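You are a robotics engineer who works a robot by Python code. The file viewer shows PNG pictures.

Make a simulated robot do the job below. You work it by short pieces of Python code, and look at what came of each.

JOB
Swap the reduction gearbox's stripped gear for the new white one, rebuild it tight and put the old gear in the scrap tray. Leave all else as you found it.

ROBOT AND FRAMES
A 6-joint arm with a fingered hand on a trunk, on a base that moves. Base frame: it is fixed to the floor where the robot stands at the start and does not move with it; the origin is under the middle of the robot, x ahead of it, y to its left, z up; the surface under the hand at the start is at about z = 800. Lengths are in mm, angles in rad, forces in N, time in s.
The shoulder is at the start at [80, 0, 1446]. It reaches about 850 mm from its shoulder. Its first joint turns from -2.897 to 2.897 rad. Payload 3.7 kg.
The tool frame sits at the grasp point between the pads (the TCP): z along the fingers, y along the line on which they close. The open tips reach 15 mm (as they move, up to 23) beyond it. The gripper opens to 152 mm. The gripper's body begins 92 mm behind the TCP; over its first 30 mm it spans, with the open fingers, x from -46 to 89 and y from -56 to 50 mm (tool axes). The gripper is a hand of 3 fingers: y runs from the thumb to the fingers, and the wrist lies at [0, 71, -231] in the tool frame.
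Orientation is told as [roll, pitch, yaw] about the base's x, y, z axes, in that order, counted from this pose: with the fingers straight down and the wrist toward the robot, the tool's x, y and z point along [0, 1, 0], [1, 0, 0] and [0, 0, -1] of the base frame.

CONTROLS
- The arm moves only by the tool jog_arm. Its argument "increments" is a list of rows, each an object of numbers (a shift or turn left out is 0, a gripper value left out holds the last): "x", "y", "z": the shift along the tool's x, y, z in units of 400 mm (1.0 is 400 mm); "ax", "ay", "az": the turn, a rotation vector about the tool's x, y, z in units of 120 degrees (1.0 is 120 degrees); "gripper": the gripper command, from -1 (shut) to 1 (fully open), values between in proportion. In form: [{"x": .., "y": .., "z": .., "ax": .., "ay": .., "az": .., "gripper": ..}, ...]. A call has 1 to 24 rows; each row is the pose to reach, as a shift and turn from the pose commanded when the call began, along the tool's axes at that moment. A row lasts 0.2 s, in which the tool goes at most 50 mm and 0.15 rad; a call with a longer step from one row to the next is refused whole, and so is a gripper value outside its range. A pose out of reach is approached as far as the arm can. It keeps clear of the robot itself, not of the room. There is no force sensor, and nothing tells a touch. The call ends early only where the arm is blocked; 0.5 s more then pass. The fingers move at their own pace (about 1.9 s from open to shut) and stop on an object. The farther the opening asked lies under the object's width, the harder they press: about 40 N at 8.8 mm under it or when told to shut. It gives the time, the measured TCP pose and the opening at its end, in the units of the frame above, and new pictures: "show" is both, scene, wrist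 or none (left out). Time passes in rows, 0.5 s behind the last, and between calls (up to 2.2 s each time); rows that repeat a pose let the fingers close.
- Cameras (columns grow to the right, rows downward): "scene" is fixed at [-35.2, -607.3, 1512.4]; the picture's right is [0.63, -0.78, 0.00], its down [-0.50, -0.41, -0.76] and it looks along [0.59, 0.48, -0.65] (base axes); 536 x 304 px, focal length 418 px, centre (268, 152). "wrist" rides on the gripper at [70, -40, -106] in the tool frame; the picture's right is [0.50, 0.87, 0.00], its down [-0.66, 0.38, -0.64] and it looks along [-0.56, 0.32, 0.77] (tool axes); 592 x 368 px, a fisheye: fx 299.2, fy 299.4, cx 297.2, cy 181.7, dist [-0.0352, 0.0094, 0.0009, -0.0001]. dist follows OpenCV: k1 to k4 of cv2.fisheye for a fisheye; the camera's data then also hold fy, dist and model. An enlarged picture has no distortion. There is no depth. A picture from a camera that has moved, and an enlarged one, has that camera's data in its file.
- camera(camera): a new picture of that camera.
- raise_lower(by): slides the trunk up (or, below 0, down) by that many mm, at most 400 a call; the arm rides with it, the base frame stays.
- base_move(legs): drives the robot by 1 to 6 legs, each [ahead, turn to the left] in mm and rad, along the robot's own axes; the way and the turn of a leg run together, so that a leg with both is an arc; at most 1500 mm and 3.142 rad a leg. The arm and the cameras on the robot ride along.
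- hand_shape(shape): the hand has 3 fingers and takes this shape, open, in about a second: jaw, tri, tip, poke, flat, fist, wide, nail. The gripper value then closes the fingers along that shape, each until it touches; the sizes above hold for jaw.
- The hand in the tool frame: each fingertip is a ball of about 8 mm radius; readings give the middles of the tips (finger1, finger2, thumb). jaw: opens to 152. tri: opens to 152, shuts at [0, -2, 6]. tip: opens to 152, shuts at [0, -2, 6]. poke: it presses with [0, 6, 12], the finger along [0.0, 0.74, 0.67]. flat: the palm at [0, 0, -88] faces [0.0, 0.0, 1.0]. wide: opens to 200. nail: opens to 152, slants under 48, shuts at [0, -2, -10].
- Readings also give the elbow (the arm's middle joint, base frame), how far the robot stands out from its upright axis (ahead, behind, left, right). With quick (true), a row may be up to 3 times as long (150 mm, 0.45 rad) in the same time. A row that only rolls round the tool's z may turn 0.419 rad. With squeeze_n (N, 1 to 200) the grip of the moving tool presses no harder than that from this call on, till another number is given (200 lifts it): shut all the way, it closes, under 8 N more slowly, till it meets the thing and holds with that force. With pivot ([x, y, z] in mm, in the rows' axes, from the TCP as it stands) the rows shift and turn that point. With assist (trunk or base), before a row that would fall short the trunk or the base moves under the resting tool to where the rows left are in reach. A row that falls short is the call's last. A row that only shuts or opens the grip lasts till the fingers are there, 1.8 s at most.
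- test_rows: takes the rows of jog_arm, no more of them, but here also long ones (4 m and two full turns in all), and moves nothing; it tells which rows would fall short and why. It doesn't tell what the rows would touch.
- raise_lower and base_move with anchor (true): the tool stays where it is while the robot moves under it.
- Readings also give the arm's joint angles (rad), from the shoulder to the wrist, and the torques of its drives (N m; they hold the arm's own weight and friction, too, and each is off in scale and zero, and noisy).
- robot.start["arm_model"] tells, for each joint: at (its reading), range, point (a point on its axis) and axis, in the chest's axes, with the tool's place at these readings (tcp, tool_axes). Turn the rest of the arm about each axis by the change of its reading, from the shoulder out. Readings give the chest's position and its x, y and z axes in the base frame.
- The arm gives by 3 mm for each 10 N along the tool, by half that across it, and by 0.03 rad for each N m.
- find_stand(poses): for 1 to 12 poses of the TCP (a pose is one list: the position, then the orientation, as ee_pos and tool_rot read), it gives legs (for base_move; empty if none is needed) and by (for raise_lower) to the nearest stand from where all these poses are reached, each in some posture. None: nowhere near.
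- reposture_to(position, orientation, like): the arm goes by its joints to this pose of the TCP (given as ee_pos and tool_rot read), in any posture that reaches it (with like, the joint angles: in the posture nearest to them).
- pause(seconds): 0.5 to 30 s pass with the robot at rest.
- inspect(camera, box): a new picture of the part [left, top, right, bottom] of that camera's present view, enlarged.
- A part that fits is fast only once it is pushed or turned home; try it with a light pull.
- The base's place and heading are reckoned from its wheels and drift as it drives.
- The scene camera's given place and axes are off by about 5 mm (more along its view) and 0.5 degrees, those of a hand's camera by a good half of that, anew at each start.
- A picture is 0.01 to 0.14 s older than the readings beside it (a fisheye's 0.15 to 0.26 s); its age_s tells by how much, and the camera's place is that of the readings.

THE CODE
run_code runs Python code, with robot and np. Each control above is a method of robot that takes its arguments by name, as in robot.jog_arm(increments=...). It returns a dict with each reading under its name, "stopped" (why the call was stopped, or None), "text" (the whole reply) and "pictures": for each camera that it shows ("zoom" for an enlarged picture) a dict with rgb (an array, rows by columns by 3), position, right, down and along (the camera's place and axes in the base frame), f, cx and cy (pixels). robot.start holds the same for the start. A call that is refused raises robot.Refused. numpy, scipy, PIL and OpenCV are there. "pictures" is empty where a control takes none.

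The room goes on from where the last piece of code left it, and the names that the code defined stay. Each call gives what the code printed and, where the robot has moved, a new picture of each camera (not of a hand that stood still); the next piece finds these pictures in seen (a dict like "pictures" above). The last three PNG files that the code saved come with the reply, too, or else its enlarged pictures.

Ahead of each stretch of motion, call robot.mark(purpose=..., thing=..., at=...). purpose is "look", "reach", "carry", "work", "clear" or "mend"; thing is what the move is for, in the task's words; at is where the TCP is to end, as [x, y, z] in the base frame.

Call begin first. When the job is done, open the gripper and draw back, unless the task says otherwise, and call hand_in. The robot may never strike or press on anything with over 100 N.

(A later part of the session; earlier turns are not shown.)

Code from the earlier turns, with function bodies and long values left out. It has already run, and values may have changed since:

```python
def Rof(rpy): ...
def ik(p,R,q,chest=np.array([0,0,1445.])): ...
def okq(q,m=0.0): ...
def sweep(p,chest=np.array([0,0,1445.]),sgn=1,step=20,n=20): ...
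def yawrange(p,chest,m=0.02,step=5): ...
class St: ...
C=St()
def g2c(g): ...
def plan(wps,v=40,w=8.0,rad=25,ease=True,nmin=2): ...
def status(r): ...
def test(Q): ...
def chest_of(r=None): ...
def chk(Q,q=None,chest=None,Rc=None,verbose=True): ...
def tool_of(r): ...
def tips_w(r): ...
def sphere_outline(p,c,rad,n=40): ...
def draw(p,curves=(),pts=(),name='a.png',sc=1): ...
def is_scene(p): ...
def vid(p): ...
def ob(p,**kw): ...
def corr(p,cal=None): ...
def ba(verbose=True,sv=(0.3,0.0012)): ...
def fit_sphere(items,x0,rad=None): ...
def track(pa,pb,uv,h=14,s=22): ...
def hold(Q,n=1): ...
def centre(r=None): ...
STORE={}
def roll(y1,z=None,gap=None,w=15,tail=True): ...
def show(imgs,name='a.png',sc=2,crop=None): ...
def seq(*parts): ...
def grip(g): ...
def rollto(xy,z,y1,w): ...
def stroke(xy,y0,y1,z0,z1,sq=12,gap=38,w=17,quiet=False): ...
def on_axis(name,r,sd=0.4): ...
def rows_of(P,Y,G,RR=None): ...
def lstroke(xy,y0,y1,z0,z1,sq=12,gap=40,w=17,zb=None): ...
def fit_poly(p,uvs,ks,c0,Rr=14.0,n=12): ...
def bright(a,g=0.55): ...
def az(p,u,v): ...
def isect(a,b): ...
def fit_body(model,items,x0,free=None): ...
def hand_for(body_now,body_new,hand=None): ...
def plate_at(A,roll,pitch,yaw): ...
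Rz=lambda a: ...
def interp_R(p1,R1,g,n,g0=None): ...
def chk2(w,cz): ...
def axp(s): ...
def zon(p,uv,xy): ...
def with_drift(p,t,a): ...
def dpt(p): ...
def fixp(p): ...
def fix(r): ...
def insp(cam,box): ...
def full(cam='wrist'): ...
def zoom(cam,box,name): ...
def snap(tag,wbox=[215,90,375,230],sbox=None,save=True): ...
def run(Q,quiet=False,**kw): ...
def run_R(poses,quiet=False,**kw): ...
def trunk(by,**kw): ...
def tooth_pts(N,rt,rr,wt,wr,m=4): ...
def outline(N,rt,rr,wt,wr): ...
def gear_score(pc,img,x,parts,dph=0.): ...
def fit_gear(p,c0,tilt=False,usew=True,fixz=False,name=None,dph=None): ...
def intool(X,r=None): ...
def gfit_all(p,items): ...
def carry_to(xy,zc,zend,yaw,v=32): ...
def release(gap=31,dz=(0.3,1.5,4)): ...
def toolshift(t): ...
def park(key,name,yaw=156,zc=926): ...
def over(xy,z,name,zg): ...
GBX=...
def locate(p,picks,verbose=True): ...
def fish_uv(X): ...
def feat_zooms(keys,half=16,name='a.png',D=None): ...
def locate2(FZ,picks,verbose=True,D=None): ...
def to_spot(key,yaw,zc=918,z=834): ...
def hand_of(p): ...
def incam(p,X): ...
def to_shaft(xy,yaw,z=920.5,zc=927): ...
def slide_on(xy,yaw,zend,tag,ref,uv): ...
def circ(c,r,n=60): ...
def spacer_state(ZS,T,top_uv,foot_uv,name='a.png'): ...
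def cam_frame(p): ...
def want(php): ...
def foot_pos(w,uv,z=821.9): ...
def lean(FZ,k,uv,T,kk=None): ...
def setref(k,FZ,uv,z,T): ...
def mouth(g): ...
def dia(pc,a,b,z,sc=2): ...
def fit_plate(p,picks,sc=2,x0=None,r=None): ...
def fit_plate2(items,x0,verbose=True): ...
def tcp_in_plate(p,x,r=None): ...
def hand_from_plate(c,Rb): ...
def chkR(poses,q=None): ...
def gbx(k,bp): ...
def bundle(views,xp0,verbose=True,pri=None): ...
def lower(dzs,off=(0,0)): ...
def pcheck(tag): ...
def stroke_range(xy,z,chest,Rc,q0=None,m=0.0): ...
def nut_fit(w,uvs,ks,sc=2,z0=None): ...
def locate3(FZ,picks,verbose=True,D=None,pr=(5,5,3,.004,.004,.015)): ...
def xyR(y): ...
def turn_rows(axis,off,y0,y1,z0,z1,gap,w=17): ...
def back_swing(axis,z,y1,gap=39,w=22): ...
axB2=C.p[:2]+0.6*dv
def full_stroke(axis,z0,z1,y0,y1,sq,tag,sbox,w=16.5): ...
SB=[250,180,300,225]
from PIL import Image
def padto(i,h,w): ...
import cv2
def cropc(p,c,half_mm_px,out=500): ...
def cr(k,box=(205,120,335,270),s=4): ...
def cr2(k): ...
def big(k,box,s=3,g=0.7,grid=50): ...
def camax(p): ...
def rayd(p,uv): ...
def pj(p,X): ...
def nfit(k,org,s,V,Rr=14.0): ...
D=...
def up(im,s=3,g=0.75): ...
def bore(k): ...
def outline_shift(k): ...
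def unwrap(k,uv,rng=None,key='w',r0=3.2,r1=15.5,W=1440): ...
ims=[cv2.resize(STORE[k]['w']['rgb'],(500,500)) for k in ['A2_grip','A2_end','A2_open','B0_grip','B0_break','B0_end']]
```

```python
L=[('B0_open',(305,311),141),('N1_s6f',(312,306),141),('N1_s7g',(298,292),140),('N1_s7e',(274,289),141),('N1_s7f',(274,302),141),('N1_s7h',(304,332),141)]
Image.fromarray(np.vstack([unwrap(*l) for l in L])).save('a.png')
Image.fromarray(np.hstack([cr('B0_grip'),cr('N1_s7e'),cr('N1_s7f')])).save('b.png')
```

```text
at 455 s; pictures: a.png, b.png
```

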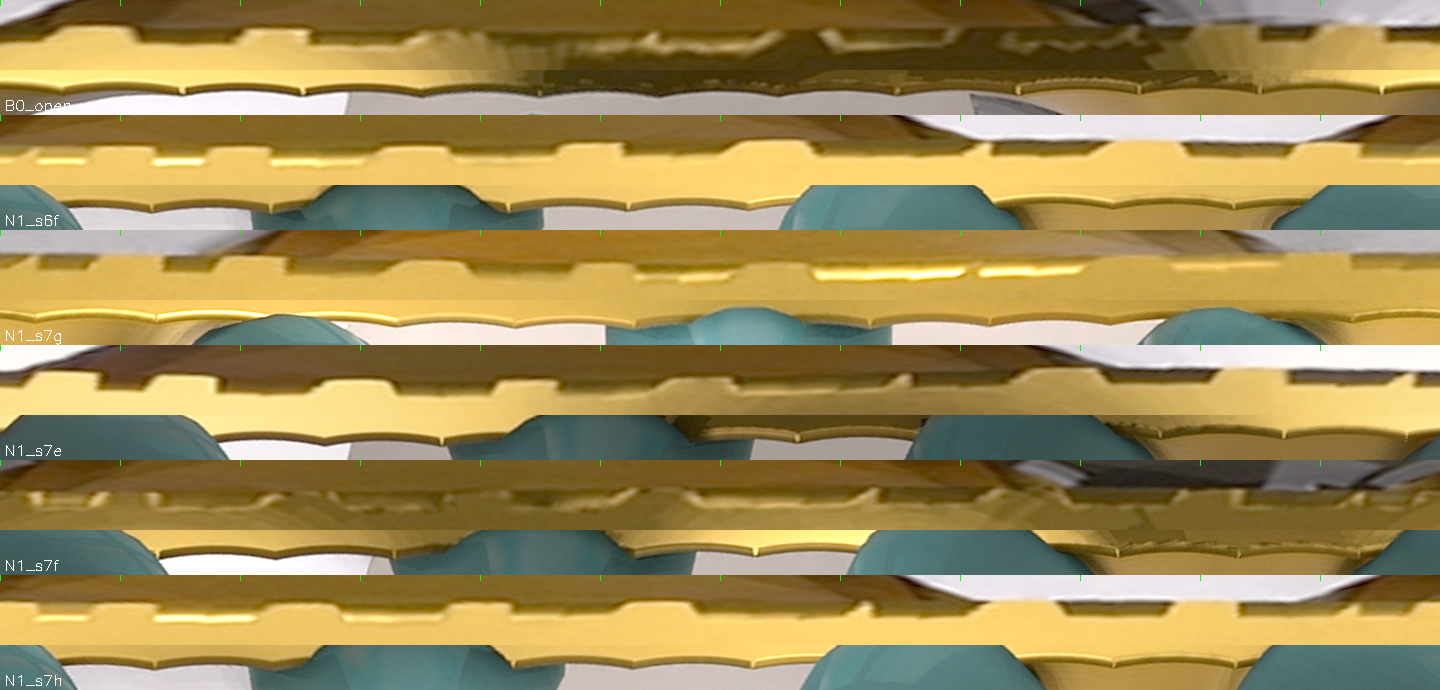

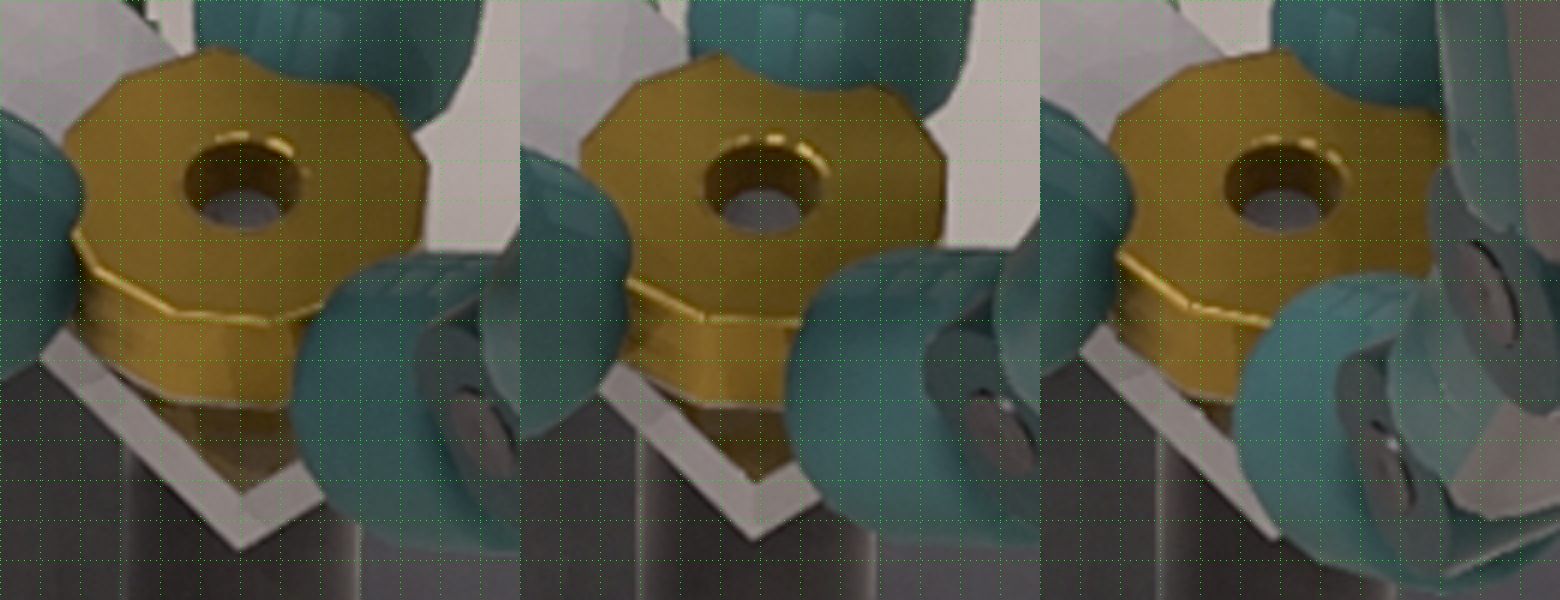

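```python
def smooth(t): return t*t*(3-2*t)
from scipy.interpolate import PchipInterpolator as PI
NA=np.array([539.2,58.7])
Q=[np.array([*axB2,904.2,-196,38]),np.array([*axB2,908,-195,38]),np.array([*axB2,922,-190,38])]
n=20
ts=np.array([0,2,6,11,15,18,20])
px=[410.7,412,430,458,490,528,NA[0]];py=[-257.4,-252,-195,-90,-10,45,NA[1]];pz=[922,945,955,955,955,955,955];pw=[-190,-162,-86,12,88,130,138]
for i in range(1,n+1):
    Q.append(np.array([PI(ts,px)(i),PI(ts,py)(i),PI(ts,pz)(i),PI(ts,pw)(i),38]))
Q=np.array(Q,float);print(np.round(Q,1));print(np.abs(np.diff(Q[:,3])).max());print(chk(Q))
```

```text
[[ 410.7 -257.4  904.2 -196.    38. ]
 [ 410.7 -257.4  908.  -195.    38. ]
 [ 410.7 -257.4  922.  -190.    38. ]
 [ 411.1 -255.8  936.  -176.9   38. ]
 [ 412.  -252.   945.  -162.    38. ]
 [ 414.5 -243.9  949.1 -144.8   38. ]
 [ 419.  -229.8  952.2 -125.7   38. ]
 [ 424.6 -212.6  954.3 -105.7   38. ]
 [ 430.  -195.   955.   -86.    38. ]
 [ 435.  -176.6  955.   -66.6   38. ]
 [ 440.3 -155.7  955.   -46.9   38. ]
 [ 445.8 -133.6  955.   -27.1   38. ]
 [ 451.6 -111.3  955.    -7.4   38. ]
 [ 458.   -90.   955.    12.    38. ]
 [ 464.9  -69.6  955.    31.7   38. ]
 [ 472.4  -49.3  955.    51.6   38. ]
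 [ 480.7  -29.4  955.    70.7   38. ]
 [ 490.   -10.   955.    88.    38. ]
 [ 502.6   10.6  955.   104.7   38. ]
 [ 517.    30.7  955.   120.    38. ]
 [ 528.    45.   955.   130.    38. ]
 [ 534.8   53.7  955.   135.5   38. ]
 [ 539.2   58.7  955.   138.    38. ]]
19.96526512928766
[ 410.7  -257.43  904.2  -196.     38.  ] [-0.41  0.17  1.49  0.2  -0.99  2.82] OK
[ 410.7  -257.43  908.   -195.     38.  ] [-0.41  0.17  1.5   0.22 -1.01  2.8 ] OK
[ 410.7  -257.43  922.   -190.     38.  ] [-0.39  0.18  1.55  0.28 -1.08  2.7 ] OK
[ 411.09 -255.76  936.02 -176.88   38.  ] [-0.36  0.2   1.57  0.43 -1.21  2.45] OK
[ 412. -252.  945. -162.   38.] [-0.33  0.24  1.55  0.56 -1.36  2.21] OK
[ 414.47 -243.88  949.05 -144.82   38.  ] [-0.33  0.29  1.49  0.65 -1.53  1.96] OK
[ 419.04 -229.82  952.21 -125.71   38.  ] [-0.36  0.35  1.41  0.71 -1.7   1.71] OK
[ 424.59 -212.6   954.27 -105.75   38.  ] [-0.4   0.41  1.32  0.7  -1.87  1.46] OK
[ 430. -195.  955.  -86.   38.] [-0.47  0.47  1.22  0.65 -2.02  1.2 ] BAD
[ 435.03 -176.57  955.    -66.55   38.  ] [-0.54  0.53  1.13  0.54 -2.13  0.93] BAD
[ 440.25 -155.73  955.    -46.88   38.  ] [-0.63  0.57  1.05  0.39 -2.22  0.63] BAD
[ 445.75 -133.61  955.    -27.12   38.  ] [-0.72  0.6   0.99  0.2  -2.27  0.31] BAD
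[ 451.64 -111.32  955.     -7.45   38.  ] [-0.82  0.62  0.96 -0.01 -2.27 -0.01] BAD
[458. -90. 955.  12.  38.] [-0.91  0.63  0.95 -0.21 -2.24 -0.33] BAD
[464.87 -69.57 955.    31.72  38.  ] [-1.    0.62  0.96 -0.39 -2.17 -0.64] BAD
[472.36 -49.31 955.    51.64  38.  ] [-1.08  0.59  1.01 -0.54 -2.07 -0.93] BAD
[480.67 -29.4  955.    70.74  38.  ] [-1.15  0.56  1.06 -0.64 -1.94 -1.18] OK
[490. -10. 955.  88.  38.] [-1.2   0.54  1.1  -0.69 -1.81 -1.4 ] OK
[502.58  10.59 955.   104.67  38.  ] [-1.25  0.53  1.12 -0.7  -1.65 -1.6 ] OK
[516.99  30.68 955.   120.    38.  ] [-1.27  0.53  1.12 -0.68 -1.5  -1.78] OK
[528.  45. 955. 130.  38.] [-1.29  0.54  1.1  -0.66 -1.39 -1.9 ] OK
[534.8   53.71 955.   135.5   38.  ] [-1.29  0.56  1.07 -0.64 -1.33 -1.97] OK
[539.2  58.7 955.  138.   38. ] [-1.3   0.57  1.05 -0.63 -1.3  -2.  ] OK
(False, array([-1.3 ,  0.57,  0.  ,  1.05, -0.63, -1.3 , -2.  ]))
at 455 s; pictures: none, as the robot has not moved
```

```python
Q=[np.array([*axB2,904.4,-196,39]),np.array([*axB2,905.2,-190,39])]
Q+=[np.array([*axB2,905.5,y,39]) for y in np.arange(-172,20,21.5)]
y0=Q[-1][3]
ts=np.array([0,1,2,3,5,8,10,12])
px=[410.7,410.7,410.7,412,432,484,523,NA[0]];py=[-257.4,-257.4,-257.4,-250,-185,-55,32,NA[1]];pz=[905.5,911,924,938,953,955,955,955];pw=[y0,y0+21,y0+42,y0+62,98,128,136,138]
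for i in range(1,13):
    Q.append(np.array([PI(ts,px)(i),PI(ts,py)(i),PI(ts,pz)(i),PI(ts,pw)(i),38]))
Q=np.array(Q,float);print(np.abs(np.diff(Q[:,3])).max(),np.linalg.norm(np.diff(Q[:,:3],axis=0),axis=1).max(),len(Q));print(chk(Q))
```

```text
21.5 53.63497267299525 23
[ 410.7  -257.43  904.4  -196.     39.  ] [-0.41  0.17  1.49  0.2  -0.99  2.82] OK
[ 410.7  -257.43  905.2  -190.     39.  ] [-0.39  0.18  1.48  0.29 -1.02  2.68] OK
[ 410.7  -257.43  905.5  -172.     39.  ] [-0.34  0.22  1.43  0.5  -1.15  2.3 ] OK
[ 410.7  -257.43  905.5  -150.5    39.  ] [-0.3   0.29  1.33  0.65 -1.35  1.91] OK
[ 410.7  -257.43  905.5  -129.     39.  ] [-0.29  0.37  1.2   0.7  -1.56  1.58] OK
[ 410.7  -257.43  905.5  -107.5    39.  ] [-0.3   0.47  1.04  0.66 -1.74  1.26] OK
[ 410.7  -257.43  905.5   -86.     39.  ] [-0.33  0.57  0.86  0.54 -1.88  0.92] OK
[ 410.7  -257.43  905.5   -64.5    39.  ] [-0.37  0.66  0.68  0.36 -1.95  0.57] OK
[ 410.7  -257.43  905.5   -43.     39.  ] [-0.42  0.73  0.54  0.15 -1.96  0.22] OK
[ 410.7  -257.43  905.5   -21.5    39.  ] [-0.48  0.75  0.52 -0.08 -1.95 -0.11] OK
[ 410.7  -257.43  905.5     0.     39.  ] [-0.53  0.69  0.63 -0.29 -1.95 -0.45] OK
[ 410.7 -257.4  911.    21.    38. ] [-0.57  0.59  0.83 -0.49 -1.93 -0.81] OK
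[ 410.7 -257.4  924.    42.    38. ] [-0.6   0.49  1.07 -0.64 -1.87 -1.18] OK
[ 412. -250.  938.   62.   38.] [-0.64  0.4   1.28 -0.7  -1.76 -1.51] OK
[ 419.41 -223.88  947.7    81.49   38.  ] [-0.71  0.32  1.44 -0.7  -1.65 -1.77] OK
[ 432. -185.  953.   98.   38.] [-0.8   0.28  1.53 -0.66 -1.56 -1.95] OK
[ 446.92 -144.59  954.09  110.37   38.  ] [-0.89  0.26  1.55 -0.63 -1.5  -2.05] OK
[465.1  -99.83 954.77 120.67  38.  ] [-0.99  0.28  1.52 -0.61 -1.45 -2.11] OK
[484. -55. 955. 128.  38.] [-1.09  0.33  1.46 -0.6  -1.41 -2.12] OK
[505.24  -5.75 955.   132.99  38.  ] [-1.19  0.41  1.33 -0.61 -1.38 -2.08] OK
[523.  32. 955. 136.  38.] [-1.26  0.49  1.2  -0.62 -1.35 -2.04] OK
[533.36  50.46 955.   137.4   38.  ] [-1.29  0.54  1.11 -0.62 -1.32 -2.01] OK
[539.2  58.7 955.  138.   38. ] [-1.3   0.57  1.05 -0.63 -1.3  -2.  ] OK
(True, array([-1.3 ,  0.57,  0.  ,  1.05, -0.63, -1.3 , -2.  ]))
at 455 s; pictures: none, as the robot has not moved
```

```python
Q=[np.array([*axB2,904.4,-196,39]),np.array([*axB2,905.2,-190,39])]
Q+=[np.array([*axB2,905.5,y,39]) for y in np.arange(-172,20,21.5)]
y0=Q[-1][3]
ts=np.array([0,1,2,3,5,8.5,11,13])
for i in range(1,14):
    Q.append(np.array([PI(ts,px)(i),PI(ts,py)(i),PI(ts,pz)(i),PI(ts,pw)(i),38]))
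Q=np.array(Q,float);print(np.abs(np.diff(Q[:,3])).max(),np.linalg.norm(np.diff(Q[:,:3],axis=0),axis=1).max(),len(Q),chk(Q,verbose=False)[0])
robot.mark(purpose="reach",thing="second gearbox nut on its peg",at=[539.2,58.7,840])
try:
    run(Q);ok=True
except robot.Refused as e:
    print('refused',e);ok=False
print(C.p,C.yaw)
```

```text
21.5 42.69344313279693 24 True
refused row 12 steps farther than a row can; nothing moved
[ 410.7  -257.43  904.  ] -196.0
at 455 s; pictures: scene, wrist
```

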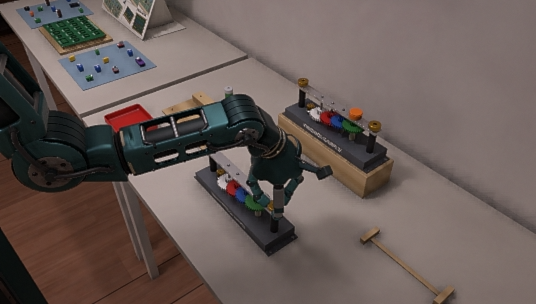

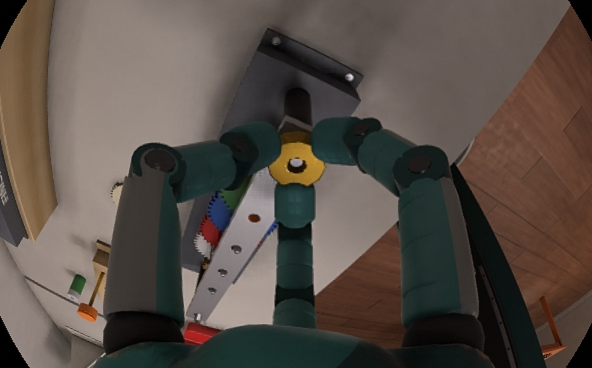

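```python
Q=[np.array([*axB2,904.4,-196,39]),np.array([*axB2,905.2,-190,39])]
Q+=[np.array([*axB2,905.5,y,39]) for y in np.linspace(-170,42,11)]
ts=np.array([0,1,2,3,5,8.5,11,13]);pz=[905.5,914,928,941,953,955,955,955]
yw=42+np.cumsum([8.4]*10+[6.5,4,1.5])
for i in range(1,14):
    Q.append(np.array([PI(ts,px)(i),PI(ts,py)(i),PI(ts,pz)(i),yw[i-1],38]))
Q=np.array(Q,float);okk=chk(Q,verbose=False)[0];print(Q[-1],len(Q),okk)
if not okk: chk(Q)
else:
    run(Q)
    trunk(-115)
    snap('N2_over',wbox=[215,70,375,230],sbox=[170,85,250,135])
```

```text
[539.2  58.7 955.  138.   38. ] 26 True
t 462.0 pos [537.2, 60.9, 956.2] rot [ -0.11   0.17 138.18] gap 38.5 stopped None | err [-2.   2.2  1.2]
  tips [[22.8, 12.5, 5.9], [-23.8, 13.4, 6.2], [-0.7, -27.7, 6.4]] q [-1.299, 0.564, 0.0, 1.068, -0.627, -1.304, -2.0] tq [-1.82, 14.69, -0.98, 5.79, -0.32, 0.13, 0.35] chest [-8.4, 13.5, 1477.2]
t 463.9 pos [538.9, 59.5, 843.1] rot [ -0.11   0.17 138.07] gap 38.5 stopped None | err [-0.3  0.8  3.1]
  tips [[22.8, 12.5, 5.9], [-23.8, 13.4, 6.2], [-0.7, -27.7, 6.4]] q [-1.297, 0.565, 0.0, 1.07, -0.625, -1.306, -2.002] tq [-2.81, 14.35, -1.61, 6.22, -0.43, 0.21, 0.31] chest [-9.9, 14.7, 1362.4]
at 464 s; pictures: scene, wrist, a.png, b.png
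```

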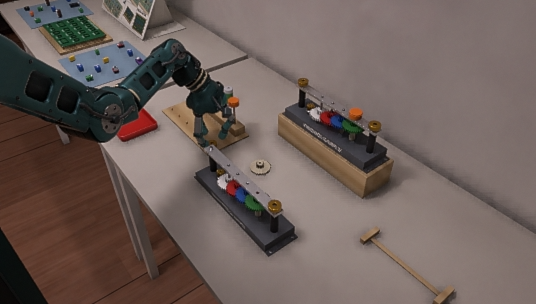

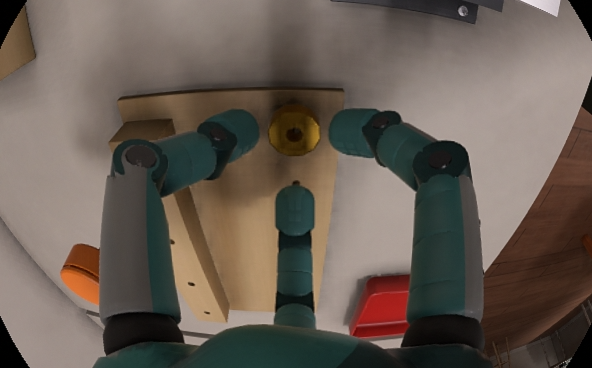

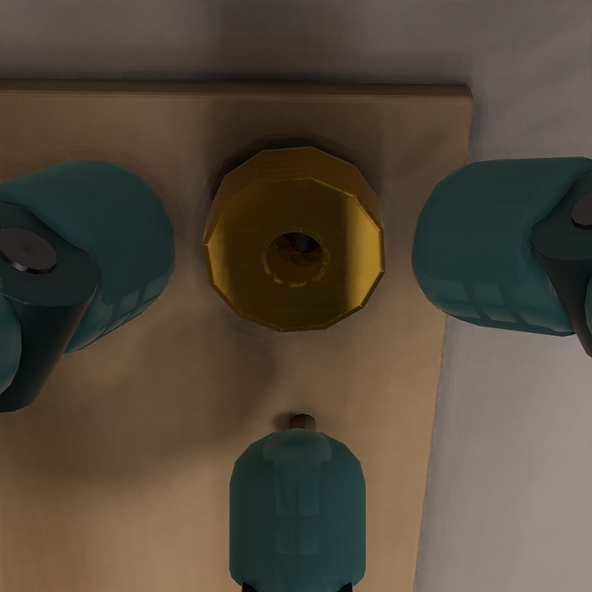

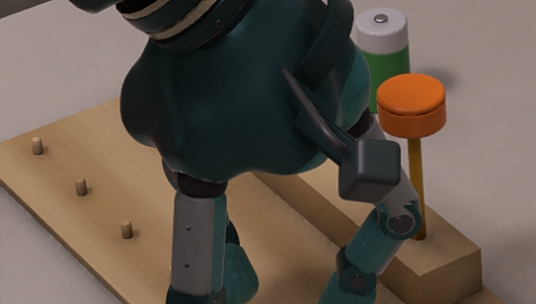

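```python
Image.fromarray(big('N2_over',(180,120,420,360),4,0.55)).save('a.png')
print(C.p,C.yaw)
import inspect as _i
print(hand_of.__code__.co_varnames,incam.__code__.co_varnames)
print(hand_of(STORE['N2_over']['w']))
```

```text
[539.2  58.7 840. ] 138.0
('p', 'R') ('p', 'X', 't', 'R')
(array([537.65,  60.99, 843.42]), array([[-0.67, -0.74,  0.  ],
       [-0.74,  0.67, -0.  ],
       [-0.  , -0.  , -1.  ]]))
at 464 s; pictures: a.png
```

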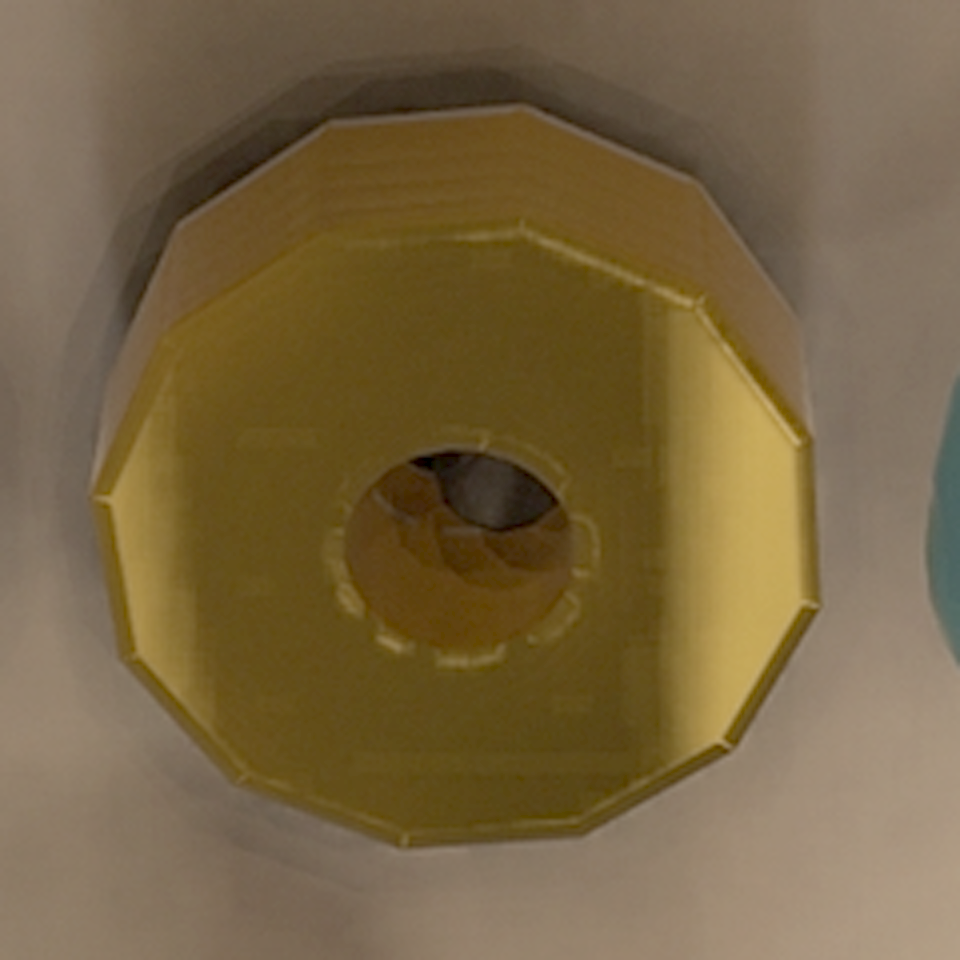

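```python
def nut_inhand(k,org,s,V):
    x,e=nfit(k,np.array(org),s,V);p=STORE[k]['w'];X=np.array(p['position'])+x[:3]
    t,R=hand_of(p);return np.round(X,1),np.round(X-t,2),np.round(R.T@(X-t),2),round(np.degrees(x[3])%30,1),round(e,2)
V=dict(enumerate([(522,222),(702,297),(810,438),(820,607),(731,750),(585,835),(403,850),(233,782),(120,657),(92,497),(168,338),(325,232)]))
print(nut_inhand('N2_over',(180,120),4,V))
for k,(org,s,V,P) in D.items(): print(k,nut_inhand(k,org,s,V))
print('s5g',nut_inhand('N1_s5g',(0,0),1,{0:(293,181),1:(367,199),3:(435,301),4:(412,358),9:(150,297),8:(175,357),11:(221,196)}))
ims=[cv2.resize(STORE[k]['w']['rgb'],(500,500)) for k in ['N1_over','N1_grip','N1_overstud','N1_low','N1_on','N1_half']]
Image.fromarray(np.vstack([np.hstack(ims[:3]),np.hstack(ims[3:])])).save('a.png')
for k in ['N1_over','N1_grip','N1_overstud','N1_low','N1_on','N1_half']: print(k,STORE[k]['w']['f'],STORE[k]['w']['cx'],STORE[k]['w']['cy'])
```

```text
(array([539.5,  61.6, 815.2]), array([  1.87,   0.59, -28.23]), array([-1.64, -0.91, 28.23]), np.float64(8.2), np.float64(0.5))
B0_open (array([ 409.9, -257. ,  898.2]), array([-78.73, -21.66,  -7.29]), array([68.74, 44.12,  7.02]), np.float64(15.1), np.float64(0.45))
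N1_o5 (array([ 408.5, -253.8,  897.9]), array([-88.27, -36.4 ,  -4.25]), array([86.07, 41.36,  3.95]), np.float64(5.3), np.float64(0.52))
N1_t1 (array([ 410.3, -255.3,  899.1]), array([-72.11, -16.48,  -2.59]), array([60.45, 42.64,  2.34]), np.float64(18.2), np.float64(0.57))
s5g (array([ 412.4, -254. ,  898.3]), array([ 0.73,  3.21, -8.  ]), array([-2.86,  1.62,  8.  ]), np.float64(18.4), np.float64(1.45))
N1_over 1173.6 305.5 475.1
N1_grip 1190.5 305.7 411.7
N1_overstud 1008.4 304.4 454.4
N1_low 1008.4 304.4 454.4
N1_on 1008.4 304.4 454.4
N1_half 1008.4 304.4 454.4
at 464 s; pictures: a.png
```

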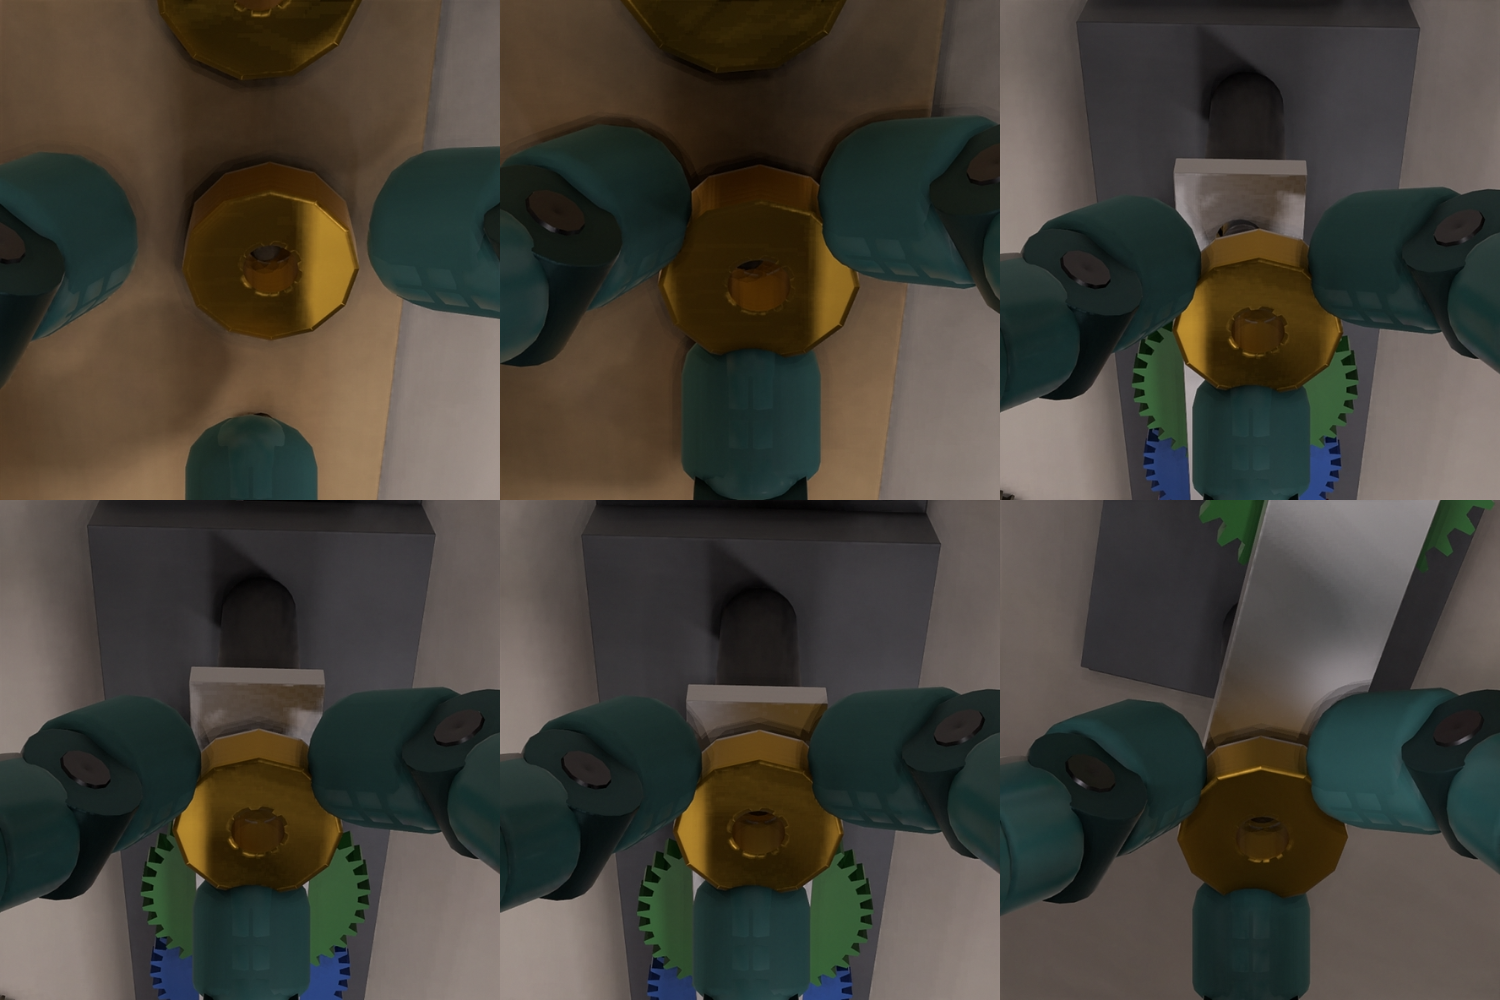

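```python
RC=np.array([[0.50,0.87,0.0],[-0.66,0.38,-0.64],[-0.56,0.32,0.77]]);u_,s_,vt_=np.linalg.svd(RC);RC=u_@vt_
def Ryaw(y):
    y=np.radians(y);c,s=np.cos(y),np.sin(y);return np.array([[-s,c,0],[c,s,0],[0,0,-1.]])
def hand_pose(k):
    p=STORE[k]['w'];r=STORE[k]['r'];R=Ryaw(np.degrees(r['tool_rot'][2]))
    return np.array(p['position'])-R@np.array([70,-40,-106.]),R
def nut_inhand(k,org,s,V):
    x,e=nfit(k,np.array(org),s,V);p=STORE[k]['w'];X=np.array(p['position'])+x[:3]
    t,R=hand_pose(k);return np.round(X,1),np.round(X-t,2),np.round(R.T@(X-t),2),round(np.degrees(x[3])%30,1),round(e,2)
VA=dict(enumerate([(522,222),(702,297),(810,438),(820,607),(731,750),(585,835),(403,850),(233,782),(120,657),(92,497),(168,338),(325,232)]))
print('N2_over',nut_inhand('N2_over',(180,120),4,VA))
for k,(org,s,V,P) in D.items(): print(k,nut_inhand(k,org,s,V))
Image.fromarray(big('N1_overstud',(190,250,430,480),4,0.7)).save('a.png')
```

```text
N2_over (array([539.5,  61.6, 815.2]), array([  2.25,   0.54, -28.2 ]), array([-1.9 , -1.31, 28.2 ]), np.float64(8.2), np.float64(0.5))
B0_open (array([ 409.9, -257. ,  898.2]), array([-2.57,  1.9 , -7.27]), array([-2.57,  1.9 ,  7.27]), np.float64(15.1), np.float64(0.45))
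N1_o5 (array([ 408.5, -253.8,  897.9]), array([-1.24,  1.71, -4.23]), array([-2.1 ,  0.22,  4.23]), np.float64(5.3), np.float64(0.52))
N1_t1 (array([ 410.3, -255.3,  899.1]), array([-0.56,  2.55, -2.57]), array([-2.61, -0.  ,  2.57]), np.float64(18.2), np.float64(0.57))
at 464 s; pictures: a.png
```

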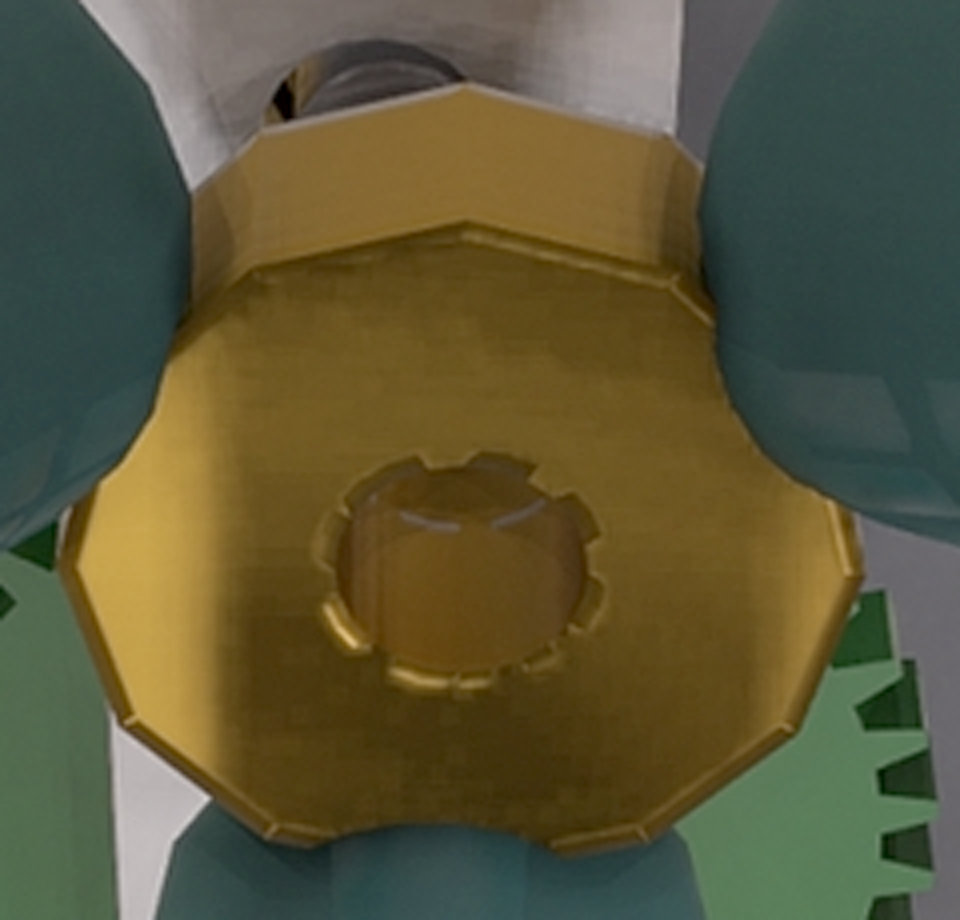

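```python
print('N1 carried',nut_inhand('N1_overstud',(190,250),4,{0:(467,220),1:(678,272),3:(864,578),4:(799,736),5:(648,843),7:(268,840),8:(118,725),9:(58,568),11:(252,267)}))
robot.mark(purpose="reach",thing="second gearbox nut",at=[540.1,57.1,818.8])
Q=np.array([[539.8,57.7,835,139,38],[540.1,57.1,827,140,38],[540.1,57.1,821,140,38],[540.1,57.1,818.8,140,38],[540.1,57.1,818.8,140,38]])
run(Q)
run(np.array([[540.1,57.1,818.8,140,0]]*4),squeeze_n=12)
snap('N2_grip',wbox=[235,100,355,220],sbox=[185,105,245,150])
```

```text
N1 carried (array([ 409.8, -253.8,  915.1]), array([ 0.2 ,  2.71, -5.62]), array([-2.16,  1.64,  5.62]), np.float64(18.0), np.float64(0.57))
t 465.1 pos [539.8, 58.4, 821.4] rot [ -0.23   0.23 139.84] gap 38.5 stopped None | err [-0.3  1.3  2.6]
  tips [[22.8, 12.5, 5.9], [-23.8, 13.4, 6.2], [-0.7, -27.7, 6.4]] q [-1.292, 0.569, 0.0, 0.983, -0.632, -1.216, -1.983] tq [-2.47, 14.85, -1.27, 5.61, -0.28, 0.18, 0.3] chest [-10.1, 14.7, 1362.5]
t 466.9 pos [539.4, 58.6, 821.0] rot [ -0.23   0.23 139.84] gap 22.9 stopped None | err [-0.7  1.5  2.2]
  tips [[17.4, 10.0, 6.4], [-15.6, 9.5, 5.7], [0.3, -20.1, 6.5]] q [-1.292, 0.567, 0.0, 0.983, -0.632, -1.216, -1.981] tq [-2.26, 15.95, -1.53, 5.89, -0.48, 0.3, 0.33] chest [-10.0, 14.7, 1362.4]
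at 467 s; pictures: scene, wrist, a.png, b.png
```

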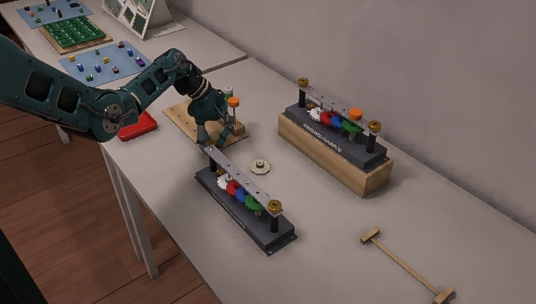

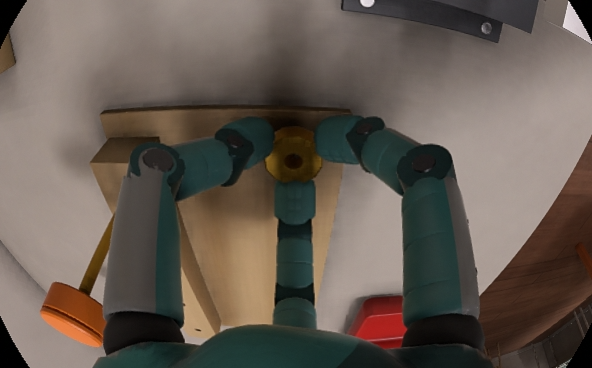

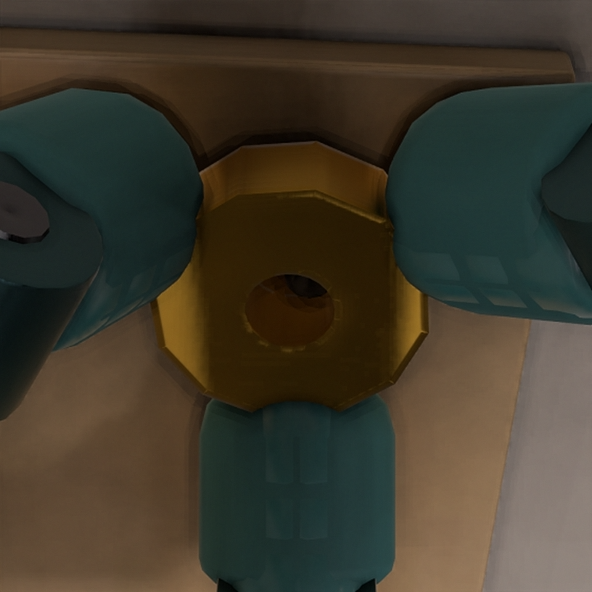

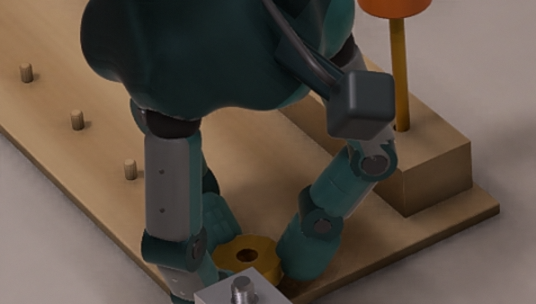

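```python
robot.mark(purpose="carry",thing="second gearbox nut (to its stud)",at=[462.5,-28.5,920])
trunk(113)
print(C.p)
Q=plan([[540.1,57.1,C.p[2],140,0],[470,-20,C.p[2],140,0],[462.5,-28.5,926,140,0],[462.5,-28.5,919,140,0]],v=35,rad=10)
Q=hold(Q,2);print(np.round(Q,1));print(chk(Q,verbose=False)[0])
run(Q)
SA=[187,123,237,168]
snap('N2_overstud',wbox=[215,50,375,210],sbox=SA)
```

```text
t 468.9 pos [539.4, 58.2, 934.3] rot [ -0.23   0.23 139.84] gap 23.7 stopped None | err [-0.7  1.1  2.5]
  tips [[16.2, 8.9, 6.2], [-15.6, 9.5, 5.7], [0.3, -20.1, 6.5]] q [-1.292, 0.569, 0.0, 0.979, -0.632, -1.213, -1.979] tq [-2.42, 14.54, -1.3, 5.83, -0.26, 0.04, 0.21] chest [-8.0, 14.4, 1473.7]
[540.1  57.1 931.8]
[[527.7  43.5 931.8 140.    0. ]
 [507.   20.7 931.8 140.    0. ]
 [486.4  -2.  931.8 140.    0. ]
 [466.1 -24.4 928.8 140.    0. ]
 [462.5 -28.5 919.  140.    0. ]
 [462.5 -28.5 919.  140.    0. ]
 [462.5 -28.5 919.  140.    0. ]]
True
t 470.8 pos [462.1, -27.5, 919.9] rot [ -0.23   0.23 139.84] gap 23.4 stopped None | err [-0.4  1.   0.9]
  tips [[16.2, 8.9, 6.2], [-15.6, 9.5, 5.7], [0.3, -20.1, 6.5]] q [-1.143, 0.232, 0.0, 1.475, -0.55, -1.264, -2.204] tq [-2.88, 11.8, -1.52, 5.86, -0.32, 0.18, 0.32] chest [-8.5, 14.1, 1473.7]
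at 471 s; pictures: scene, wrist, a.png, b.png
```

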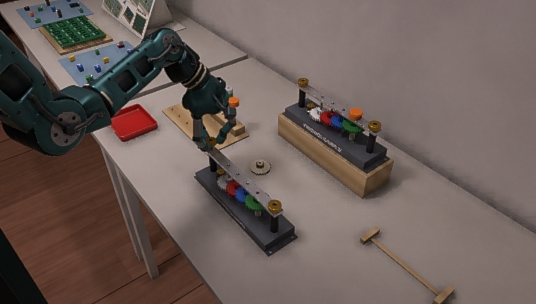

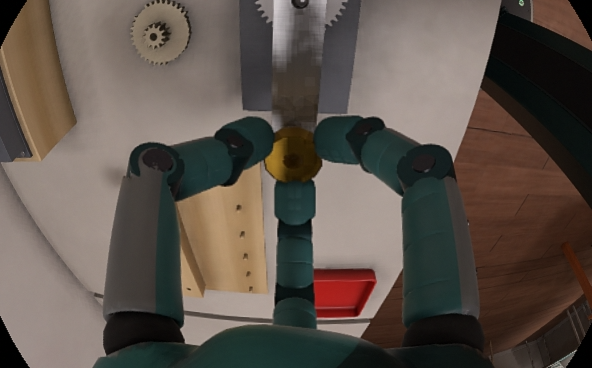

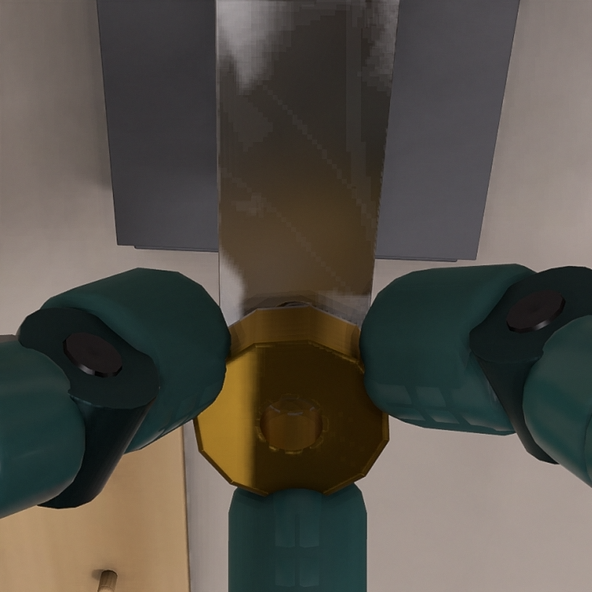

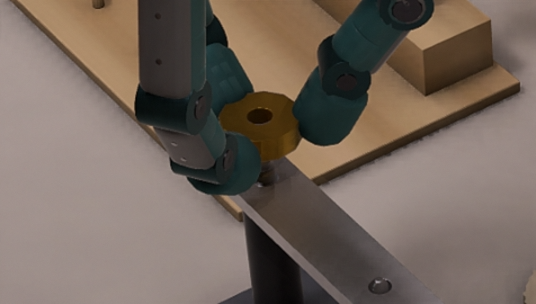

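```python
snap('N2_h1',wbox=[245,105,345,205],sbox=SA,save=False)
snap('N2_h2',wbox=[228,40,362,135],sbox=None,save=False)
snap('N2_h3',wbox=[250,0,350,60],sbox=None,save=False)
Image.fromarray(big('N2_h1',(90,60,500,480),3,0.55)).save('a.png')
def bigs(k,box,s=4,g=0.7):
    im=STORE[k]['s']['rgb'][box[1]:box[3],box[0]:box[2]]
    o=cv2.resize(im,None,fx=s,fy=s,interpolation=cv2.INTER_CUBIC)
    return np.clip(255*(o/255.)**g,0,255).astype(np.uint8).copy()
Image.fromarray(np.hstack([bigs('N2_h1',(200,80,340,260),5),padto(bigs('N2_grip',(190,230,300,304),5),900,550)])).save('b.png')
print(STORE['N2_h2']['w']['rgb'].shape,STORE['N2_h3']['w']['rgb'].shape)
Image.fromarray(up(STORE['N2_h2']['w']['rgb'],2,0.7)).save('c.png')
print({k:np.round(v,1) for k,v in GBX.items()})
```

```text
(592, 592, 3) (592, 592, 3)
{'t1': array([448.5, -99.5, 890.2]), 't2': array([ 440.5, -134.6,  890.2]), 't3': array([ 432.5, -169.8,  890.2]), 'm': array([456.5, -64.4, 843. ]), 'pw': array([448.5, -99.5, 850.3]), 'pr': array([ 440.5, -134.6,  859.3]), 'pb': array([ 432.5, -169.8,  868.3]), 'sA': array([464.2, -30.3, 895.4]), 'sB': array([ 412.2, -259.4,  895.4]), 'bA1': array([429.6,  -1.9, 822.1]), 'bB2': array([ 446.9, -287. ,  822.1]), 'sp4': array([ 424.6, -204.9,  860.3]), 'f3': array([ 435.7, -175.1,  821.9]), 'sp4o': array([ 423.5, -205.9,  860.3]), 'pwm': array([448.5, -99.5, 850.3]), 'nA': array([541.9,  56.3, 815. ]), 'nB': array([549.7, 100.3, 815. ]), 'bA2': array([507.6, -19.6, 822.1]), 'bB1': array([ 368.9, -269.3,  822.1]), 'cBn': array([ 397.7, -270.7,  886.7]), 'cBf': array([ 421.1, -276. ,  886.7])}
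at 471 s; pictures: a.png, b.png, c.png
```

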